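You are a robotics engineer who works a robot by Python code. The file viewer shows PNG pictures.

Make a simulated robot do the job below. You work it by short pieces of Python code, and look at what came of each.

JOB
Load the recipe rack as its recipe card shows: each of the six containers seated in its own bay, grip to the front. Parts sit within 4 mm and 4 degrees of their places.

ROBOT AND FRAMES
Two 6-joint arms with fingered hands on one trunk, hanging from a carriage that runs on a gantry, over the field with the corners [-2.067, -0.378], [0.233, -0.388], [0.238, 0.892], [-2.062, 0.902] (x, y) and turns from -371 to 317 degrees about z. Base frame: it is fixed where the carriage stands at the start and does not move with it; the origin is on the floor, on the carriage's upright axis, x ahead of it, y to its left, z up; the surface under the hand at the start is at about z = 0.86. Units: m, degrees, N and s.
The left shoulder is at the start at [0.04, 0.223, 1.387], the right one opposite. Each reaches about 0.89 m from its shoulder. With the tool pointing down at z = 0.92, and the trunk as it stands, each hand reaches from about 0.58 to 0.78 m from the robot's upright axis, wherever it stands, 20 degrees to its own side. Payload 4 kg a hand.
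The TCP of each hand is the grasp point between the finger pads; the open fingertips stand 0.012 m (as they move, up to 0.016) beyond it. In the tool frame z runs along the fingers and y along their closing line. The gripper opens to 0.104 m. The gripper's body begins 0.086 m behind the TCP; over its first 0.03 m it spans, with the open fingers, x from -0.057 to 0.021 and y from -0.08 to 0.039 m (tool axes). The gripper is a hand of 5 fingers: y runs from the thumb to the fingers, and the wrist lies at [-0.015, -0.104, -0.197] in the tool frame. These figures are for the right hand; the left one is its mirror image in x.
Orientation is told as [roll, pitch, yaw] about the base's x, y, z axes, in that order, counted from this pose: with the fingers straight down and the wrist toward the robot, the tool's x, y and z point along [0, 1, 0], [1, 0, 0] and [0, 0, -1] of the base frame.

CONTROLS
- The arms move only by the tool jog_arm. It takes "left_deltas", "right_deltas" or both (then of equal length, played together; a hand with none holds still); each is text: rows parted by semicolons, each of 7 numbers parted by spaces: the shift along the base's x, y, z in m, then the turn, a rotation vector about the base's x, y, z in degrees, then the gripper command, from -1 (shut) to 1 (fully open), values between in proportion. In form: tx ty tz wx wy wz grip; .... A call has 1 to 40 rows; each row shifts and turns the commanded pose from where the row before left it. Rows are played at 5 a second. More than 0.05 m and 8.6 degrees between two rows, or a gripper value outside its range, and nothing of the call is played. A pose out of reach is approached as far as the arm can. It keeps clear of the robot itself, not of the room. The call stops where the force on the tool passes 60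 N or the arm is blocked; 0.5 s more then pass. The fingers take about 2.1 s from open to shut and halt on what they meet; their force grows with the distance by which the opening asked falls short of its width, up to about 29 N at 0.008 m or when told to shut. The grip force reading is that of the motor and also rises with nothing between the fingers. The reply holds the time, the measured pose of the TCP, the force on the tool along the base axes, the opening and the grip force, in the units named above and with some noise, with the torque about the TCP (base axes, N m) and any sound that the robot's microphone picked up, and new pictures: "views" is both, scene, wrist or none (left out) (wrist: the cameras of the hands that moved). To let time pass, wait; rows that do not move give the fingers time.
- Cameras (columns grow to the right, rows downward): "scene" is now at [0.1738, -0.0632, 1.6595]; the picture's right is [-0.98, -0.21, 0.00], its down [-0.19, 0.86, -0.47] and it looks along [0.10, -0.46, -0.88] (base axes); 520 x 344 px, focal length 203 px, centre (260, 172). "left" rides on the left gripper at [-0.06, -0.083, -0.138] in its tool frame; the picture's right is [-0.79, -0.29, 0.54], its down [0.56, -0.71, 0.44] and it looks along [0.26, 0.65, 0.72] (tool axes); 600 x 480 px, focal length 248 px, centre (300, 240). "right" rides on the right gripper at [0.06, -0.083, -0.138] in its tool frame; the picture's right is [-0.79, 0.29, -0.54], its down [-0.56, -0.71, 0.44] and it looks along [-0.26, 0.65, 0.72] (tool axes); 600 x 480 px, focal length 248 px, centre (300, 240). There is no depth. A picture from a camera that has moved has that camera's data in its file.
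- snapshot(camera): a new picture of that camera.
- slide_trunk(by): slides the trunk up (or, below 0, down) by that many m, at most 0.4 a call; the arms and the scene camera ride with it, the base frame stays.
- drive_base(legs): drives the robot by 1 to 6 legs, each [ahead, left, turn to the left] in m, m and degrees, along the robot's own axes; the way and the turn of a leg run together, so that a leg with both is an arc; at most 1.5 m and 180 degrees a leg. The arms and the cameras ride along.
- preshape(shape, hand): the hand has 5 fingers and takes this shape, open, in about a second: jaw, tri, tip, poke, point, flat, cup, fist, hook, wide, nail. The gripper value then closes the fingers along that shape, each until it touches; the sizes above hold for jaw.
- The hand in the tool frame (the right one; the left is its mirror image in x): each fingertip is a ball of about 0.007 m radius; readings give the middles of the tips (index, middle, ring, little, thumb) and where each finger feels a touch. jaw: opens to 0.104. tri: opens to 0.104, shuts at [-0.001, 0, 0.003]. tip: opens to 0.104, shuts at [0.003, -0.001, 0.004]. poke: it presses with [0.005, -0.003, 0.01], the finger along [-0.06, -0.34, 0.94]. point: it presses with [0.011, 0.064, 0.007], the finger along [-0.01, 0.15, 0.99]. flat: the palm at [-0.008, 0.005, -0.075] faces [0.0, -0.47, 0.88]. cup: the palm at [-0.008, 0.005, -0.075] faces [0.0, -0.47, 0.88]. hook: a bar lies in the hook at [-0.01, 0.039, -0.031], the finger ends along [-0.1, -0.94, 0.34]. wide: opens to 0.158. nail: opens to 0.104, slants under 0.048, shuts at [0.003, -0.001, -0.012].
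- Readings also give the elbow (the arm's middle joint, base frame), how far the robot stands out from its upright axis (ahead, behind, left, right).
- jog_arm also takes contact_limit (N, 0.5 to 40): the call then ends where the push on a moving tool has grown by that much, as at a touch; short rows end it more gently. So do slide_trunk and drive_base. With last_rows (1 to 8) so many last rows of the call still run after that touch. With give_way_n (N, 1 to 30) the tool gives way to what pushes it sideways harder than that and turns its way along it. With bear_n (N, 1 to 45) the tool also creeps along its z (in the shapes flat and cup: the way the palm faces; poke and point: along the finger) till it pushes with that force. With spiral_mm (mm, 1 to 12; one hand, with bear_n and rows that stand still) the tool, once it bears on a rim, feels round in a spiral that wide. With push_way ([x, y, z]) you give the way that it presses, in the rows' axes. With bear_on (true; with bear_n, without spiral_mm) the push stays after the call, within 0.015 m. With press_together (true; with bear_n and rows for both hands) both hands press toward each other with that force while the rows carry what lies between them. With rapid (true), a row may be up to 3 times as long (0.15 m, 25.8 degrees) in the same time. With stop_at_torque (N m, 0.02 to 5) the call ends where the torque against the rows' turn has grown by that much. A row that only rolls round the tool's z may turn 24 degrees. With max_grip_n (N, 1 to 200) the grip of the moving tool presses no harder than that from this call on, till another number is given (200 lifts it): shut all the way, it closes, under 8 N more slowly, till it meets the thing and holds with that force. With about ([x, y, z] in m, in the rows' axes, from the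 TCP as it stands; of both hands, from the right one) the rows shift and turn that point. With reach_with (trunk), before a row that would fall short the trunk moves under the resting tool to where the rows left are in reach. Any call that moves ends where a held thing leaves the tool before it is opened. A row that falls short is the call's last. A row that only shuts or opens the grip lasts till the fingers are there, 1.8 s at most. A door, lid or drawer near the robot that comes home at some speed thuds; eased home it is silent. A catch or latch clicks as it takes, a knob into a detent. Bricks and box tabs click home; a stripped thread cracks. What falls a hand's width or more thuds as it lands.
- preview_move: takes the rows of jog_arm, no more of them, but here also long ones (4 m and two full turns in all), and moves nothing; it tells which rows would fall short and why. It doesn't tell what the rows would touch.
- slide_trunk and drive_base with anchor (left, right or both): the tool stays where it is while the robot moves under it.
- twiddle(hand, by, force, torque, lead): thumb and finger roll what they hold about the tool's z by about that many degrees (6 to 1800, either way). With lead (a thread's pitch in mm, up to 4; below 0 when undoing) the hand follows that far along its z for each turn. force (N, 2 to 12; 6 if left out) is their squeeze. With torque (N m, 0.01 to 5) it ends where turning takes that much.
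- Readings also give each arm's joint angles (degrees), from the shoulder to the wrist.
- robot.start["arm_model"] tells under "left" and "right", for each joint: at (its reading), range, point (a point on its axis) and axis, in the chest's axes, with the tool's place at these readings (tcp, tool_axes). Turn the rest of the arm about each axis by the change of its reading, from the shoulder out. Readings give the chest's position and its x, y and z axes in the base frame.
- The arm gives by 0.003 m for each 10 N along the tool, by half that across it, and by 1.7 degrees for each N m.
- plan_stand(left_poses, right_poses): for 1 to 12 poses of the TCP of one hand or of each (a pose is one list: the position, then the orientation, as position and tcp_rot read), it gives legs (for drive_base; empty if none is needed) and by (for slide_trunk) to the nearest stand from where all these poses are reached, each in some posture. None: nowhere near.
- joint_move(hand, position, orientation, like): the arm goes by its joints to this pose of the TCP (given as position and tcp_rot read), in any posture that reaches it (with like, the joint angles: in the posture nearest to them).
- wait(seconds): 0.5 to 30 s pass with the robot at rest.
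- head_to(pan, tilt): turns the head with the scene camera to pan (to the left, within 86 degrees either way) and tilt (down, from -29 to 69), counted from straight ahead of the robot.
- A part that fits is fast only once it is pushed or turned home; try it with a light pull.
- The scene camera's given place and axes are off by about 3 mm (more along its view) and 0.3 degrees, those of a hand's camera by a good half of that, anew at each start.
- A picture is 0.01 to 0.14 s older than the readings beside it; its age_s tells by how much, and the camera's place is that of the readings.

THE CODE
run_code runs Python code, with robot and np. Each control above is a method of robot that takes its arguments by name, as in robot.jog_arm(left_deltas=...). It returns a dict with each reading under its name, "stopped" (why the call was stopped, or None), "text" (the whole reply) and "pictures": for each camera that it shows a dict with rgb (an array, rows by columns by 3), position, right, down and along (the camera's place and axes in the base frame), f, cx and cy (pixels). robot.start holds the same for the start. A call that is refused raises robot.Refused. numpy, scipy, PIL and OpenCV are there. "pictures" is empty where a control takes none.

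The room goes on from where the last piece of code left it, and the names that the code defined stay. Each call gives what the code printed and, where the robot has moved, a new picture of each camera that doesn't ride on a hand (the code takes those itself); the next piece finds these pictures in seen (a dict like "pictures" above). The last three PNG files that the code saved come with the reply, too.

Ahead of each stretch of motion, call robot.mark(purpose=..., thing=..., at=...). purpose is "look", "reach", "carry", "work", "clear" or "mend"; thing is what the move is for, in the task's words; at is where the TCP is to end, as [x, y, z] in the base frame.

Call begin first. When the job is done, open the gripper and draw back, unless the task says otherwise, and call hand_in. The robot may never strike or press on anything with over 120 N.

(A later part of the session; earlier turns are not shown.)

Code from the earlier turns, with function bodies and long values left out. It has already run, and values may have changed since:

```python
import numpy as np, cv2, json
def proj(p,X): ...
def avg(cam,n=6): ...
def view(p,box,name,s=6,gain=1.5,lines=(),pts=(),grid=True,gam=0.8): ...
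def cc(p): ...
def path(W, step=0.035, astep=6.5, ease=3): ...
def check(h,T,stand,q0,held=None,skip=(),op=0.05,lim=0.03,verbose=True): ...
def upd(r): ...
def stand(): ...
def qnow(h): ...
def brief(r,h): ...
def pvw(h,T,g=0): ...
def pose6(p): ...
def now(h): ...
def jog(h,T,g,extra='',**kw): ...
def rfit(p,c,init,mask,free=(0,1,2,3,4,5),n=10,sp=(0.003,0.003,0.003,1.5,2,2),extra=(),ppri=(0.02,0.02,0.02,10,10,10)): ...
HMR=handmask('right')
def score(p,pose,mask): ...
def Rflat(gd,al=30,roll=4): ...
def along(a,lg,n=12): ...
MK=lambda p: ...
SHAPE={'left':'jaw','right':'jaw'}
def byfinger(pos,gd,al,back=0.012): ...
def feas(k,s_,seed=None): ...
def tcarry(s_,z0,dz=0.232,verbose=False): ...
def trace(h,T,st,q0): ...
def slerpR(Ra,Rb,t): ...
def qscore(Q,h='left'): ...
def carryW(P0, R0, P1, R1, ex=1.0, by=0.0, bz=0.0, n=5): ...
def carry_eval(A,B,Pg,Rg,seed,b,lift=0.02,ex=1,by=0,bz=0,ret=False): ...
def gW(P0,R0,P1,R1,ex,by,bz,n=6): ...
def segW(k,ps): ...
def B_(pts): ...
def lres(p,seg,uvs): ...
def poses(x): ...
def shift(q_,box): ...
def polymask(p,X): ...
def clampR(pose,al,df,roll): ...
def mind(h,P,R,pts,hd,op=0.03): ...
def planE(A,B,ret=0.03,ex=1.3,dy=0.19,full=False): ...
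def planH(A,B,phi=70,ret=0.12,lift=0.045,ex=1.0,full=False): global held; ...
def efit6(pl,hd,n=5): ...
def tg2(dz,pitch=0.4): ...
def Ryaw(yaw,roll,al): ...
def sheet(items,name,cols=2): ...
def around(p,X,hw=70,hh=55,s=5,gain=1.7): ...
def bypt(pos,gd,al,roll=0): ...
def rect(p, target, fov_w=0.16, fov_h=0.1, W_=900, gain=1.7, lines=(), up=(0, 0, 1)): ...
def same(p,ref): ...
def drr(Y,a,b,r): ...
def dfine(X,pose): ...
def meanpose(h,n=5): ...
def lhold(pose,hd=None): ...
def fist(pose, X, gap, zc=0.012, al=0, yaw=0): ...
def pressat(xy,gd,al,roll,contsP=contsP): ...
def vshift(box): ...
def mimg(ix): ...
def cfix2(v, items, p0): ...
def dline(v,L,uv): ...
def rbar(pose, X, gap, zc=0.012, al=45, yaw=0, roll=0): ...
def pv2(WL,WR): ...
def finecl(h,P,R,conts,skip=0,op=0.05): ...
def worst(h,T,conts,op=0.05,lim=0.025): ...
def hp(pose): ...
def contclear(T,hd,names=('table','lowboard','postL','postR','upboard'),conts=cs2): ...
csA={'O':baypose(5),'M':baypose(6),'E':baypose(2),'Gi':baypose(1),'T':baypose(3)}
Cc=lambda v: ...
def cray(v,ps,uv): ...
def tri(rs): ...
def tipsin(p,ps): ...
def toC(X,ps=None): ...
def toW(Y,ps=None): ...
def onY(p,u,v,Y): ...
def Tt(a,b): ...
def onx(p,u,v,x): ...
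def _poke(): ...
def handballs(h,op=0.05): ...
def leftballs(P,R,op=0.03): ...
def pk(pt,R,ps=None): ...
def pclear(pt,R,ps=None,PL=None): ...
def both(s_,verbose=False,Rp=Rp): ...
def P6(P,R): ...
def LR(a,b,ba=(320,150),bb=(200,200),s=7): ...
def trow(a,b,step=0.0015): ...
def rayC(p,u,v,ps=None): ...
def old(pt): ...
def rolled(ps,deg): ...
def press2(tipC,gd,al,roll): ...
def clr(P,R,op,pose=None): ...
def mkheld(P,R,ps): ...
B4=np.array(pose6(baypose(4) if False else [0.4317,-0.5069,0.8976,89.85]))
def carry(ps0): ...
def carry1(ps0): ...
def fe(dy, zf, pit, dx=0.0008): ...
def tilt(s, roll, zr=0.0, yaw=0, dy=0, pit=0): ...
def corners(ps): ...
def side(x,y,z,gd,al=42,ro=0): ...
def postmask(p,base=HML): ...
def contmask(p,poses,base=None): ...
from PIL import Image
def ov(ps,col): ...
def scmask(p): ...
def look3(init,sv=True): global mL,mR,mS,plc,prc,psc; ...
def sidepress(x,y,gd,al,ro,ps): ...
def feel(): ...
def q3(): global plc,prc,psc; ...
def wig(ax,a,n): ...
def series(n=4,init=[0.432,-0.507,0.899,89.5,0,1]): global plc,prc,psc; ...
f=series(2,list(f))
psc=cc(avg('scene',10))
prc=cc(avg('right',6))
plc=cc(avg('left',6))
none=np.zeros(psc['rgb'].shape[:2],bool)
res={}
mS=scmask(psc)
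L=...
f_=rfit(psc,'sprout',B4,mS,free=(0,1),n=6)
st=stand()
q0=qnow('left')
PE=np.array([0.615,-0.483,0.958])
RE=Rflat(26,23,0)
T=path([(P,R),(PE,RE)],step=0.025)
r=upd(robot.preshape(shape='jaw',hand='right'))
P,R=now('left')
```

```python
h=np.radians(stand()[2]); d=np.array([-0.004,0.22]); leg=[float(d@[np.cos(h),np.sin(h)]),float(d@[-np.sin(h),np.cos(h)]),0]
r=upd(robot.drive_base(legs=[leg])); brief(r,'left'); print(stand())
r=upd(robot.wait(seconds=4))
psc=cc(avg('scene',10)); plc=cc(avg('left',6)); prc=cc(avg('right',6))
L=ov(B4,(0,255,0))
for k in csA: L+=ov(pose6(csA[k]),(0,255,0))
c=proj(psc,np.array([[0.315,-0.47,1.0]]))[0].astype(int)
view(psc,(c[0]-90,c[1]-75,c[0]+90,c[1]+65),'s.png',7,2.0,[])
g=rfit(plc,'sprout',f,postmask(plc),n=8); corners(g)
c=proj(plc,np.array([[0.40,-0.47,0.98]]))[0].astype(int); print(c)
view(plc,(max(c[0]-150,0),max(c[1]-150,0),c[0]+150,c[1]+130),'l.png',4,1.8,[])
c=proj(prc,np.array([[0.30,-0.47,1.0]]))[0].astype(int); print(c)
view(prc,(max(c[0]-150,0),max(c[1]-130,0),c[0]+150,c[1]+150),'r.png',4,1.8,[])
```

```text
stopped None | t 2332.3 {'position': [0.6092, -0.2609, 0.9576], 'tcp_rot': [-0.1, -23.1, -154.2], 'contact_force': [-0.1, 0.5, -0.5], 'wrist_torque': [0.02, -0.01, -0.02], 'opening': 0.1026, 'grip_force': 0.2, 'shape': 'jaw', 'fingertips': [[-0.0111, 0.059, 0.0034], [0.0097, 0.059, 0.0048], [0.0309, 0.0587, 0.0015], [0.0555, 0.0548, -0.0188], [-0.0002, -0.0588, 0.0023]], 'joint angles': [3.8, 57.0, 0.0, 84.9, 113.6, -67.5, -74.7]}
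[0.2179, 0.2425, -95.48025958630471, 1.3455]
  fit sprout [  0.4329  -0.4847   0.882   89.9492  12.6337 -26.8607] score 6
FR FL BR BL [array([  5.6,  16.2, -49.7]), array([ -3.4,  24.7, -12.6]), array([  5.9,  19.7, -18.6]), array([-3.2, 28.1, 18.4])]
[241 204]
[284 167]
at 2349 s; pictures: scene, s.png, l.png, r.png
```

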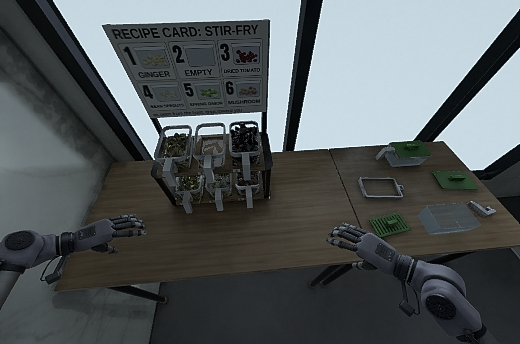

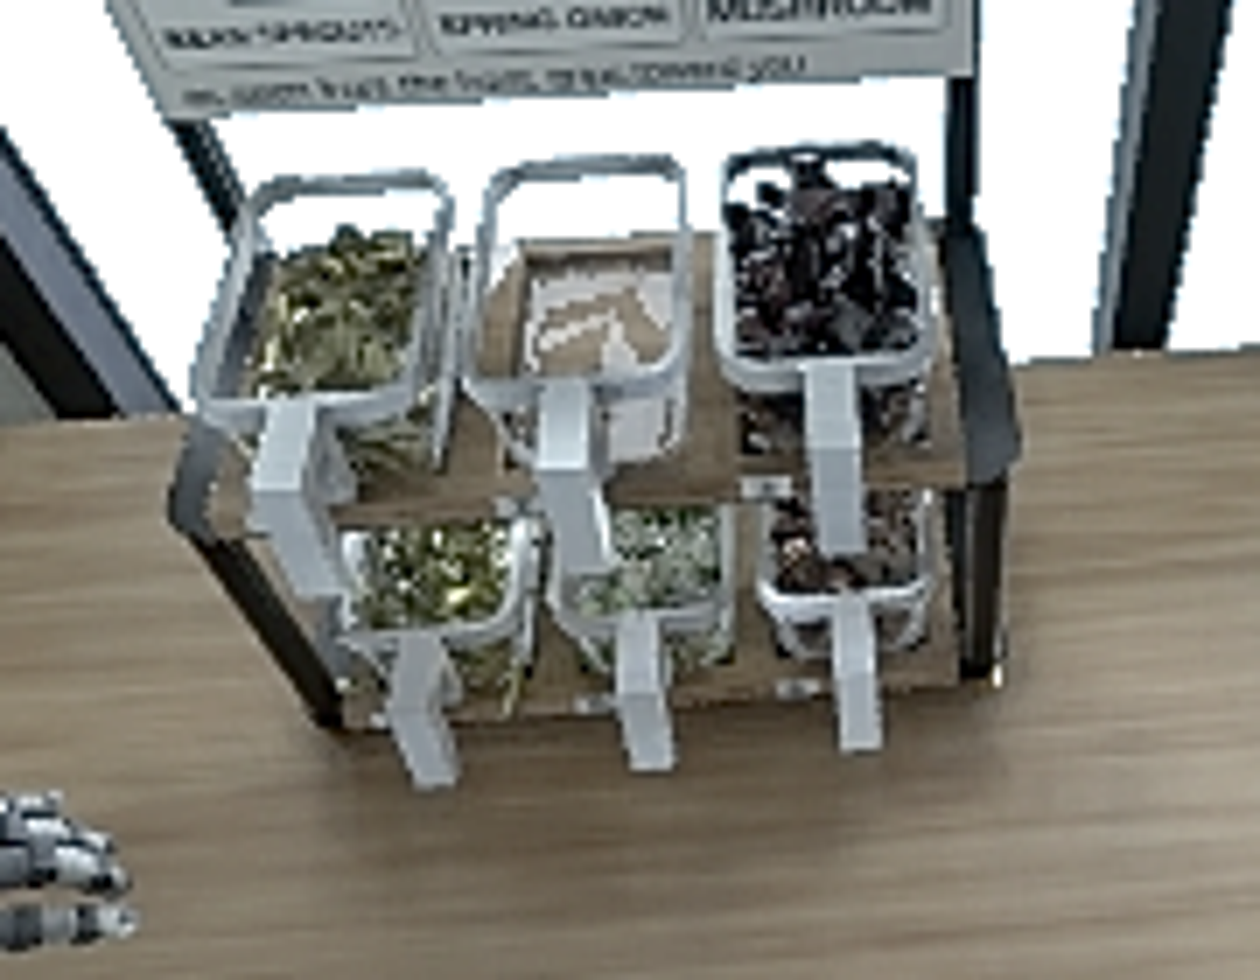

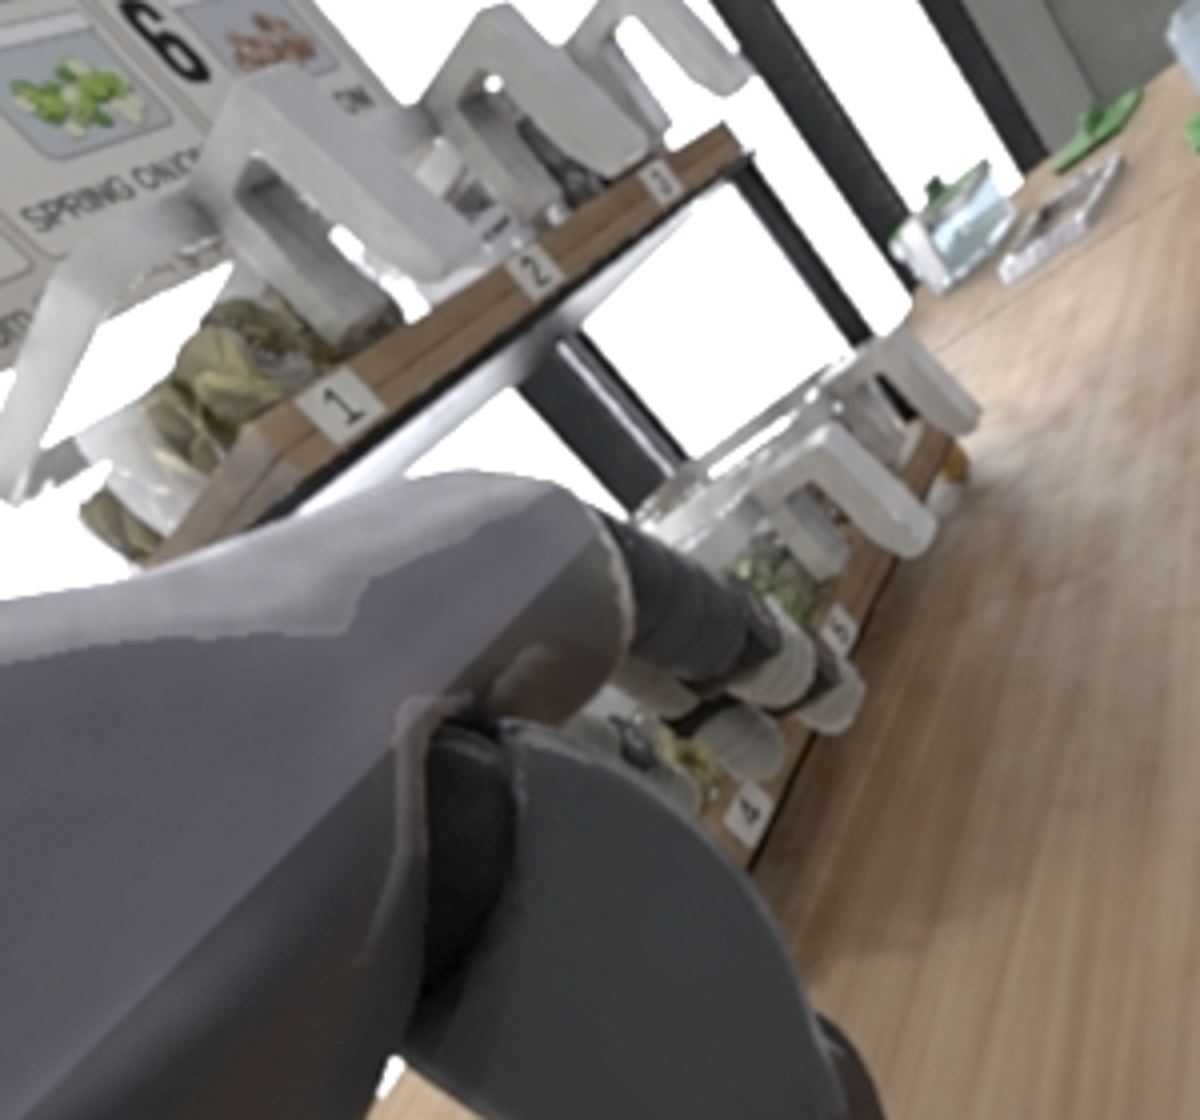

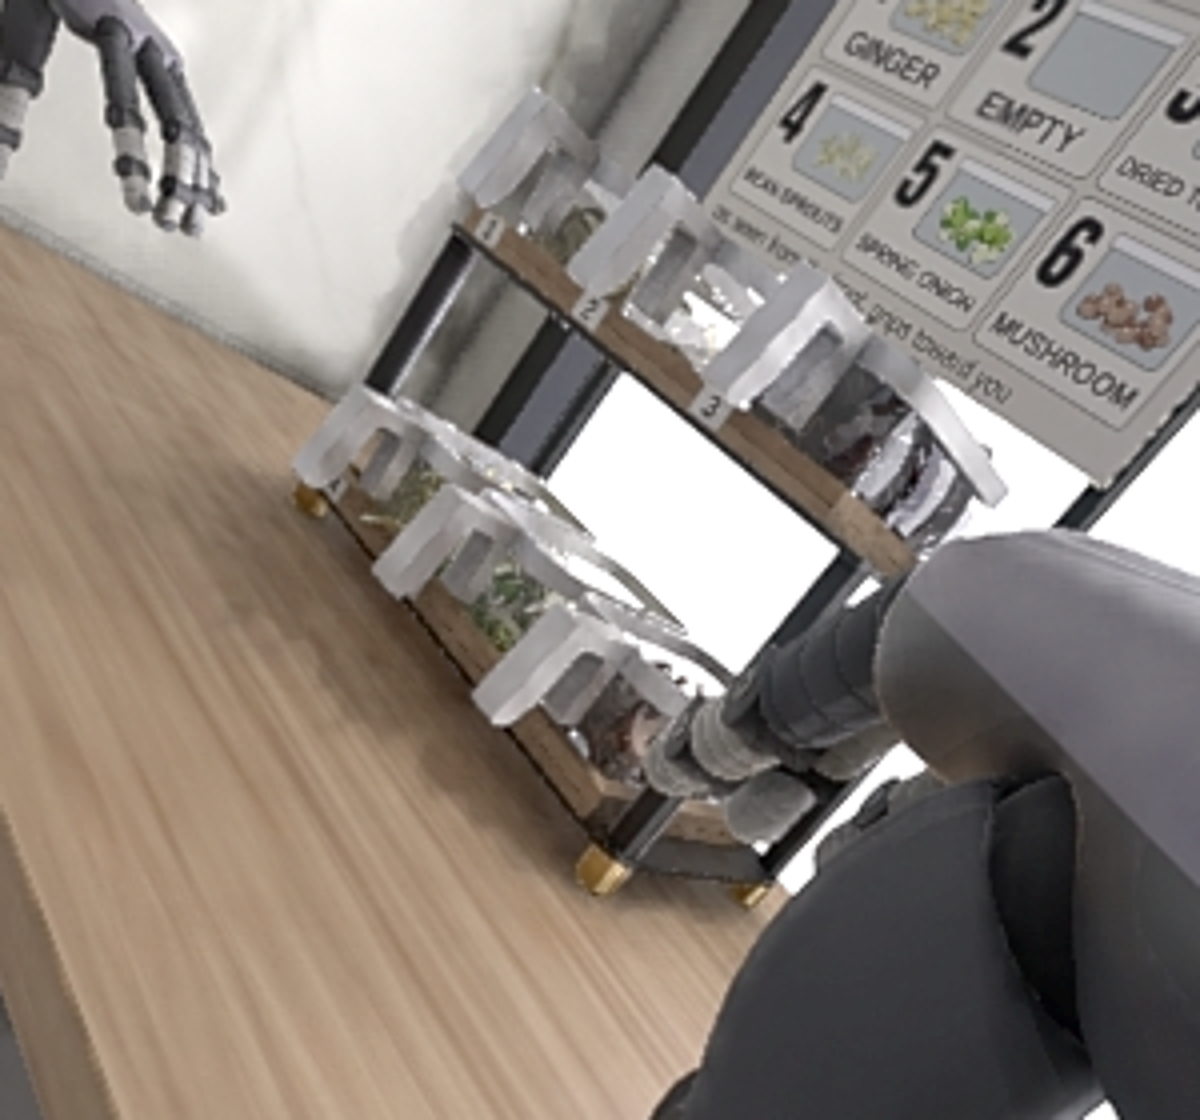

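```python
for i in range(3):
    prc=cc(avg('right',4)); psc=cc(avg('scene',4)); mS=scmask(psc)
    g=rfit(prc,'sprout',f,contmask(prc,[csA['O'],csA['M']],HMR),n=8,sp=(0.002,0.002,0.002,1,1.5,2),extra=[(psc,'sprout',mS)]); corners(g)
o=rfit(prc,'onion',pose6(csA['O']),contmask(prc,[csA['M']],HMR),n=8,sp=(0.002,0.002,0.002,1,1.5,2),extra=[(psc,'onion',mS)]); print(((np.array(o[:3])-np.array(csA['O'][:3]))*1000).round(1))
L=ov(B4,(0,255,0))+ov(pose6(csA['O']),(0,255,0))+ov(pose6(csA['M']),(0,255,0))
c=proj(prc,np.array([[0.35,-0.46,0.94]]))[0].astype(int)
view(prc,(c[0]-55,c[1]-50,c[0]+65,c[1]+55),'r.png',10,1.6,L)
c=proj(psc,np.array([[0.34,-0.44,0.94]]))[0].astype(int)
view(psc,(c[0]-55,c[1]-30,c[0]+60,c[1]+30),'s.png',11,2.0,L)
print(robot.snapshot(camera='scene')['text'][:200])
```

```text
fit sprout [ 0.4381 -0.5065  0.8959 91.2833 -0.4997 -0.4961] score 82
FR FL BR BL [array([ 4.7, -0.7, -1.5]), array([ 4.6,  1.4, -0.8]), array([ 8.2, -0.7, -2.7]), array([ 8.2,  1.4, -2. ])]
  fit sprout [ 0.4379 -0.5064  0.8959 91.2103 -0.5398 -0.5391] score 82
FR FL BR BL [array([ 4.5, -0.5, -1.4]), array([ 4.5,  1.4, -0.6]), array([ 7.9, -0.5, -2.8]), array([ 7.9,  1.5, -2. ])]
  fit sprout [ 0.4382 -0.5066  0.8958 91.236  -0.5049 -0.5864] score 83
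FR FL BR BL [array([ 4.7, -0.8, -1.6]), array([ 4.7,  1.3, -0.7]), array([ 8.2, -0.7, -2.8]), array([ 8.2,  1.3, -2. ])]
  fit onion [ 0.314  -0.5033  0.8981 90.4116 -1.9103  0.6025] score 82
[-1.   3.3  0.5]
taken
at 2369 s; pictures: r.png, s.png
```

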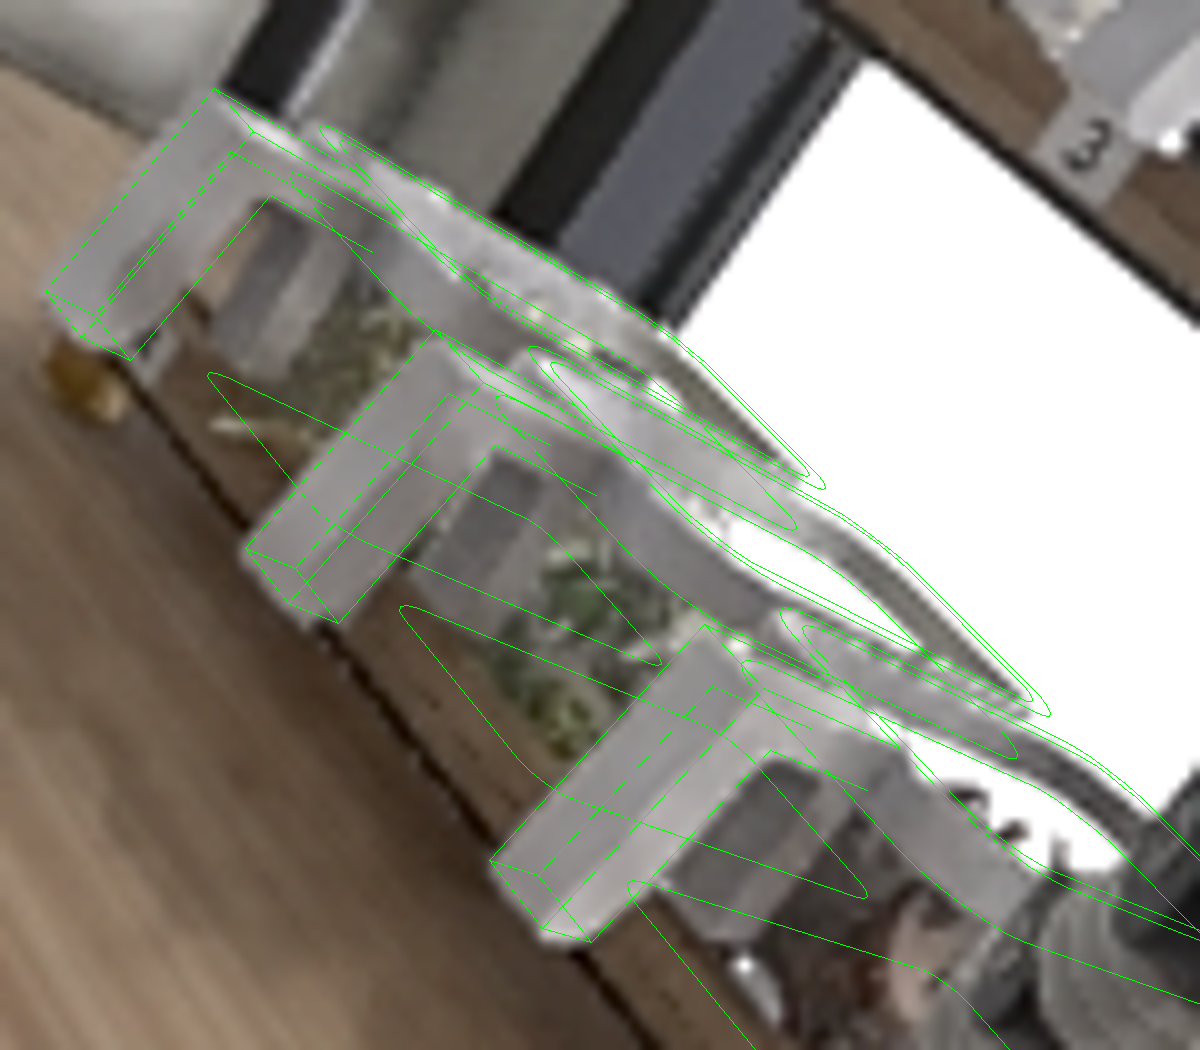

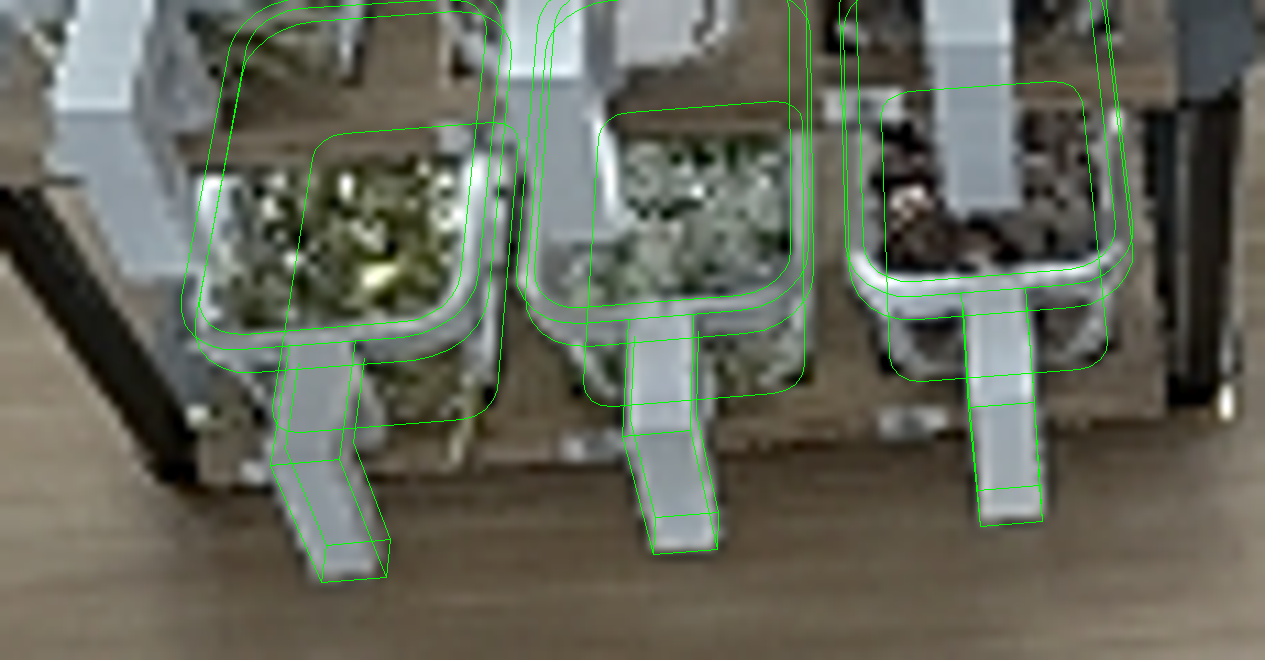

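```python
psc=cc(avg('scene',10)); mS=scmask(psc); none=np.zeros(mS.shape,bool)
for c,ps_,m in (('ginger',csA['Gi'],none),('empty',csA['E'],none),('tomato',csA['T'],none),('sprout',B4,mS),('onion',csA['O'],mS),('mush',csA['M'],mS)):
    g=rfit(psc,c,pose6(ps_),m,free=(0,1,3),n=6,sp=(0.002,0.002,0.002,1,1,1)); print('    ->',((np.array(g[:2])-np.array(ps_[:2]))*1000).round(1),round(g[3]-ps_[3],1))
g=rfit(prc,'sprout',f,contmask(prc,[csA['O'],csA['M']],HMR),free=(2,4,5),n=8,sp=(0.002,0.002,0.002,1,1.5,2)); corners(g)
p0=dict(robot.start['pictures']['scene']); p0['cam']='scene'; p0=cc(p0)
def top(p):
    xs=np.linspace(0.87,-0.89,1100); ys=np.linspace(-0.72,-0.145,360); X,Y=np.meshgrid(xs,ys)
    uv=proj(p,np.c_[X.ravel(),Y.ravel(),np.full(X.size,0.865)]).astype(np.float32)
    return np.clip(cv2.remap(p['rgb'],uv[:,0].reshape(X.shape),uv[:,1].reshape(X.shape),cv2.INTER_CUBIC).astype(float)*1.8,0,255).astype(np.uint8)
Image.fromarray(np.vstack([top(p0),top(psc)])).save('cmp.png')
```

```text
fit ginger [ 0.4331 -0.5072  1.0883 89.673   0.      0.    ] score 60
    -> [ 1.4 -0.3] -0.2
  fit empty [ 0.3139 -0.5073  1.0883 89.2161  0.      0.    ] score 60
    -> [-1.2 -0.7] -0.6
  fit tomato [ 0.1971 -0.5079  1.0883 88.9198  0.      0.    ] score 66
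    -> [-1.4 -1.6] -0.9
  fit sprout [ 0.4368 -0.5087  0.8976 91.1591  0.      0.    ] score 43
    -> [ 5.1 -1.8] 1.3
  fit onion [ 0.314  -0.5073  0.8976 89.6349  0.      0.    ] score 49
    -> [-1.1 -0.7] -0.2
  fit mush [ 0.1965 -0.5089  0.8976 89.3308  0.      0.    ] score 55
    -> [-1.9 -2.6] -0.5
  fit sprout [ 0.433  -0.5061  0.8968 90.1553 -0.121   0.1691] score 43
FR FL BR BL [array([ 0.9,  0.6, -0.6]), array([ 0.9,  1. , -0.8]), array([ 1.7,  0.6, -0.9]), array([ 1.7,  1. , -1.1])]
at 2376 s; pictures: cmp.png
```

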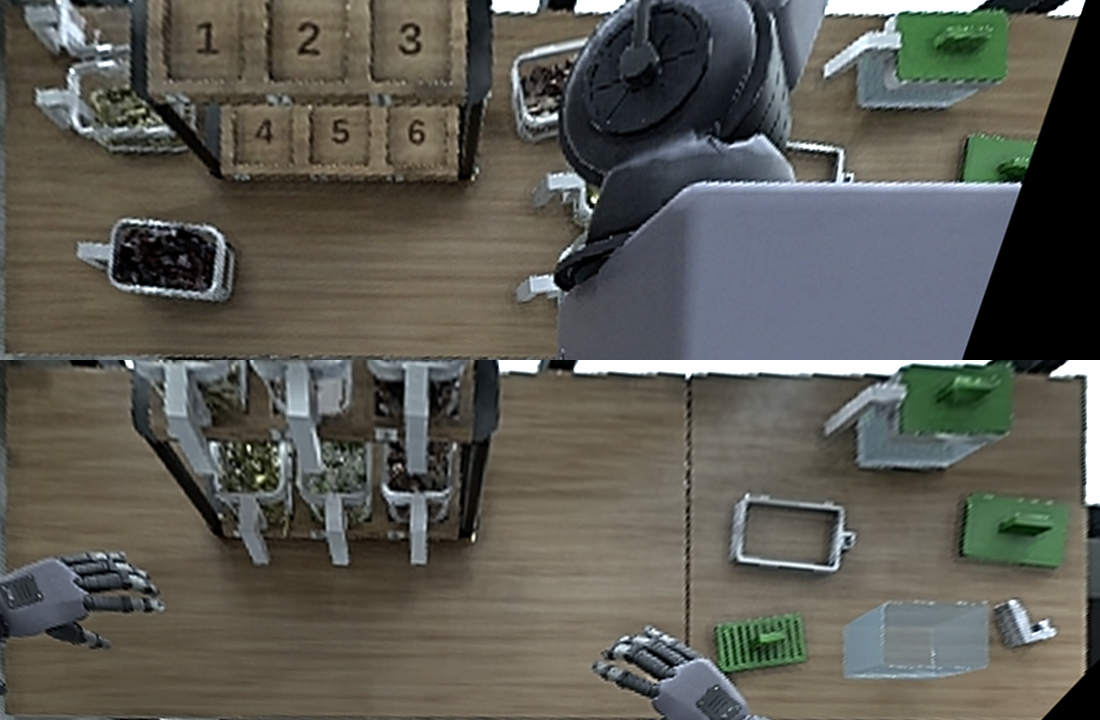

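```python
prc=cc(avg('right',10)); psc=cc(avg('scene',12)); mS=scmask(psc); mR=contmask(prc,[csA['O'],csA['M']],HMR)
H1=[0.4335,-0.5061,0.8972,89.9,0,0]; H2=[0.4342,-0.5065,0.8999,89.5,0.2,3.4]
for nm,Hh in (('flat',H1),('propped',H2)):
    print(nm,'right %.0f scene %.0f'%(score(prc,Hh,mR),score(psc,Hh,mS)))
for init in (H1,H2):
    g=rfit(prc,'sprout',init,mR,free=(1,2,4,5),n=8,sp=(0.002,0.002,0.002,1,1.5,2)); corners(g)
ims=[]
for Hh,col in ((H1,(0,255,0)),(H2,(255,0,0)),(None,None)):
    L=ov(Hh,col) if Hh else []
    c=proj(prc,np.array([[0.43,-0.47,0.95]]))[0].astype(int); view(prc,(c[0]-42,c[1]-25,c[0]+48,c[1]+30),'t.png',8,1.6,L); a=Image.open('t.png').copy()
    c=proj(psc,np.array([[0.43,-0.42,0.95]]))[0].astype(int); view(psc,(c[0]-25,c[1]-24,c[0]+25,c[1]+20),'t.png',10,2.0,L); b=Image.open('t.png').copy()
    ims.append((a,b))
W=Image.new('RGB',(1220,1320))
for i,(a,b) in enumerate(ims): W.paste(a,(0,440*i)); W.paste(b,(720,440*i))
W.save('hyp.png')
```

```text
flat right 43 scene 29
propped right 22 scene 21
  fit sprout [ 0.4335 -0.5048  0.8965 89.9    -0.3775 -0.5029] score 47
FR FL BR BL [array([ 1.7,  2.1, -1. ]), array([ 1.7,  2.2, -0.3]), array([ 1.9,  2.1, -2. ]), array([ 1.9,  2.2, -1.2])]
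  fit sprout [ 0.4342 -0.5127  0.9051 89.5     0.394   9.8889] score 47
FR FL BR BL [array([ 3.6, -5.5, 14.2]), array([ 2.3, -6.1, -0.2]), array([ 2.7, -5.5, 15.2]), array([ 1.4, -6.1,  0.7])]
at 2390 s; pictures: t.png, hyp.png
```

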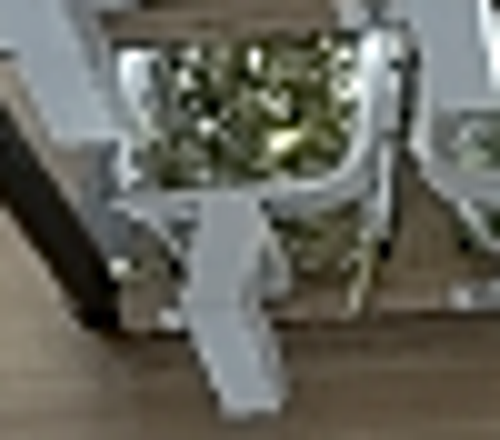

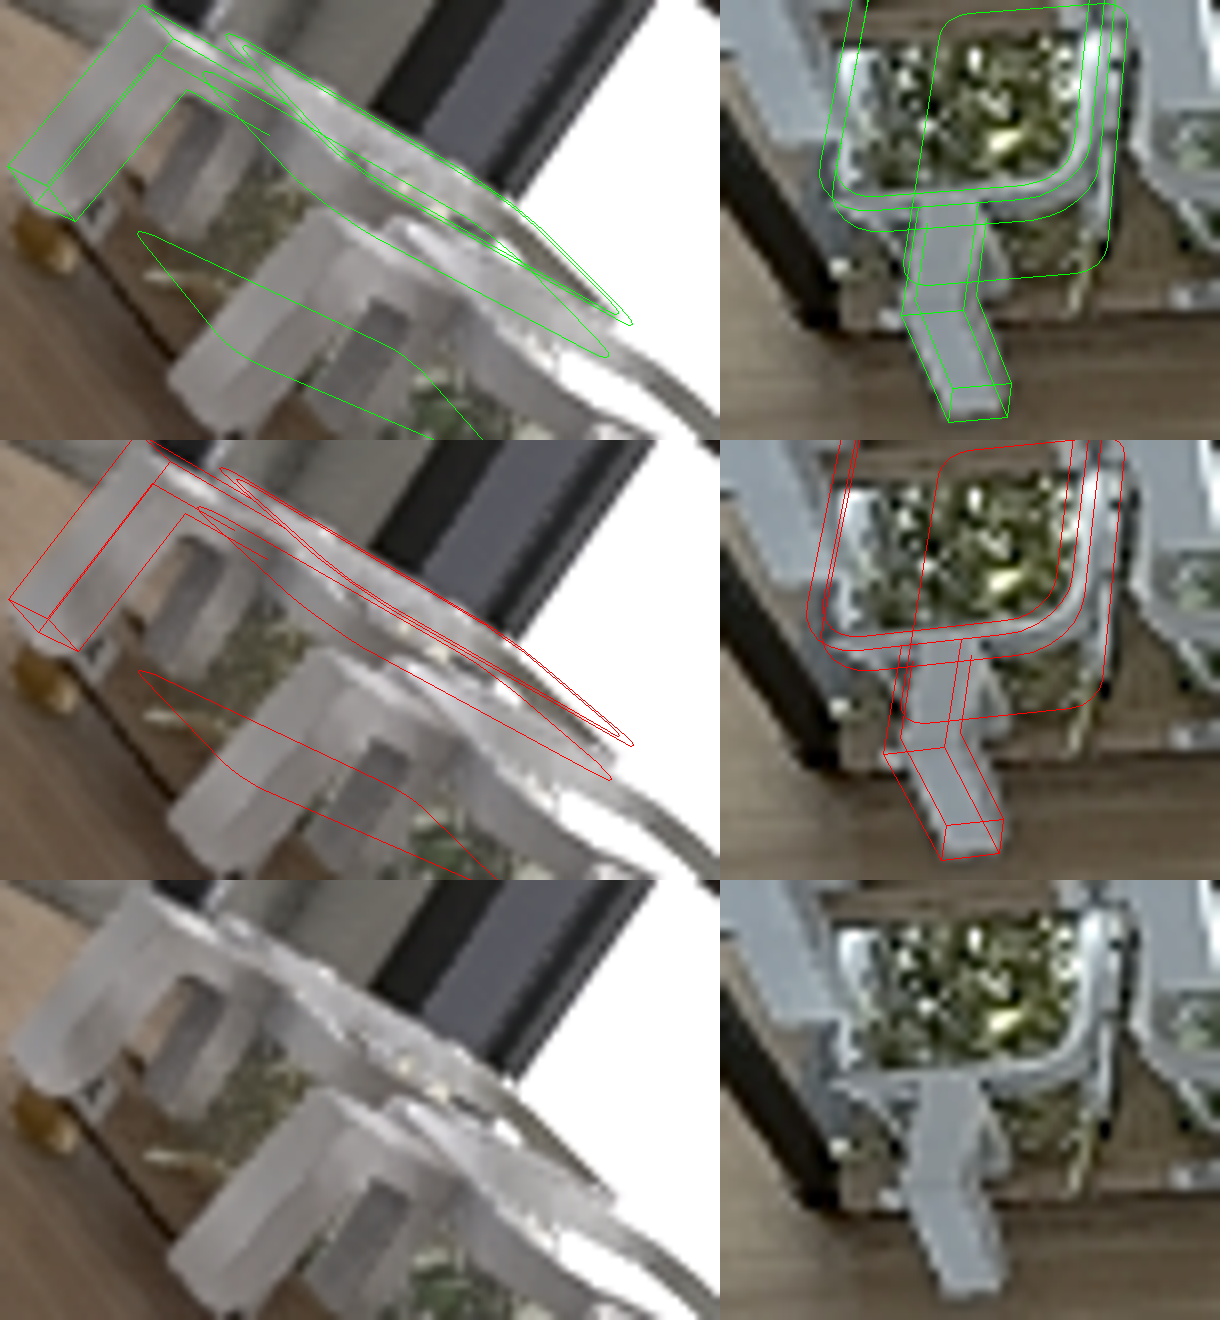

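Request:
hand_in()

```text
Handed in.
```

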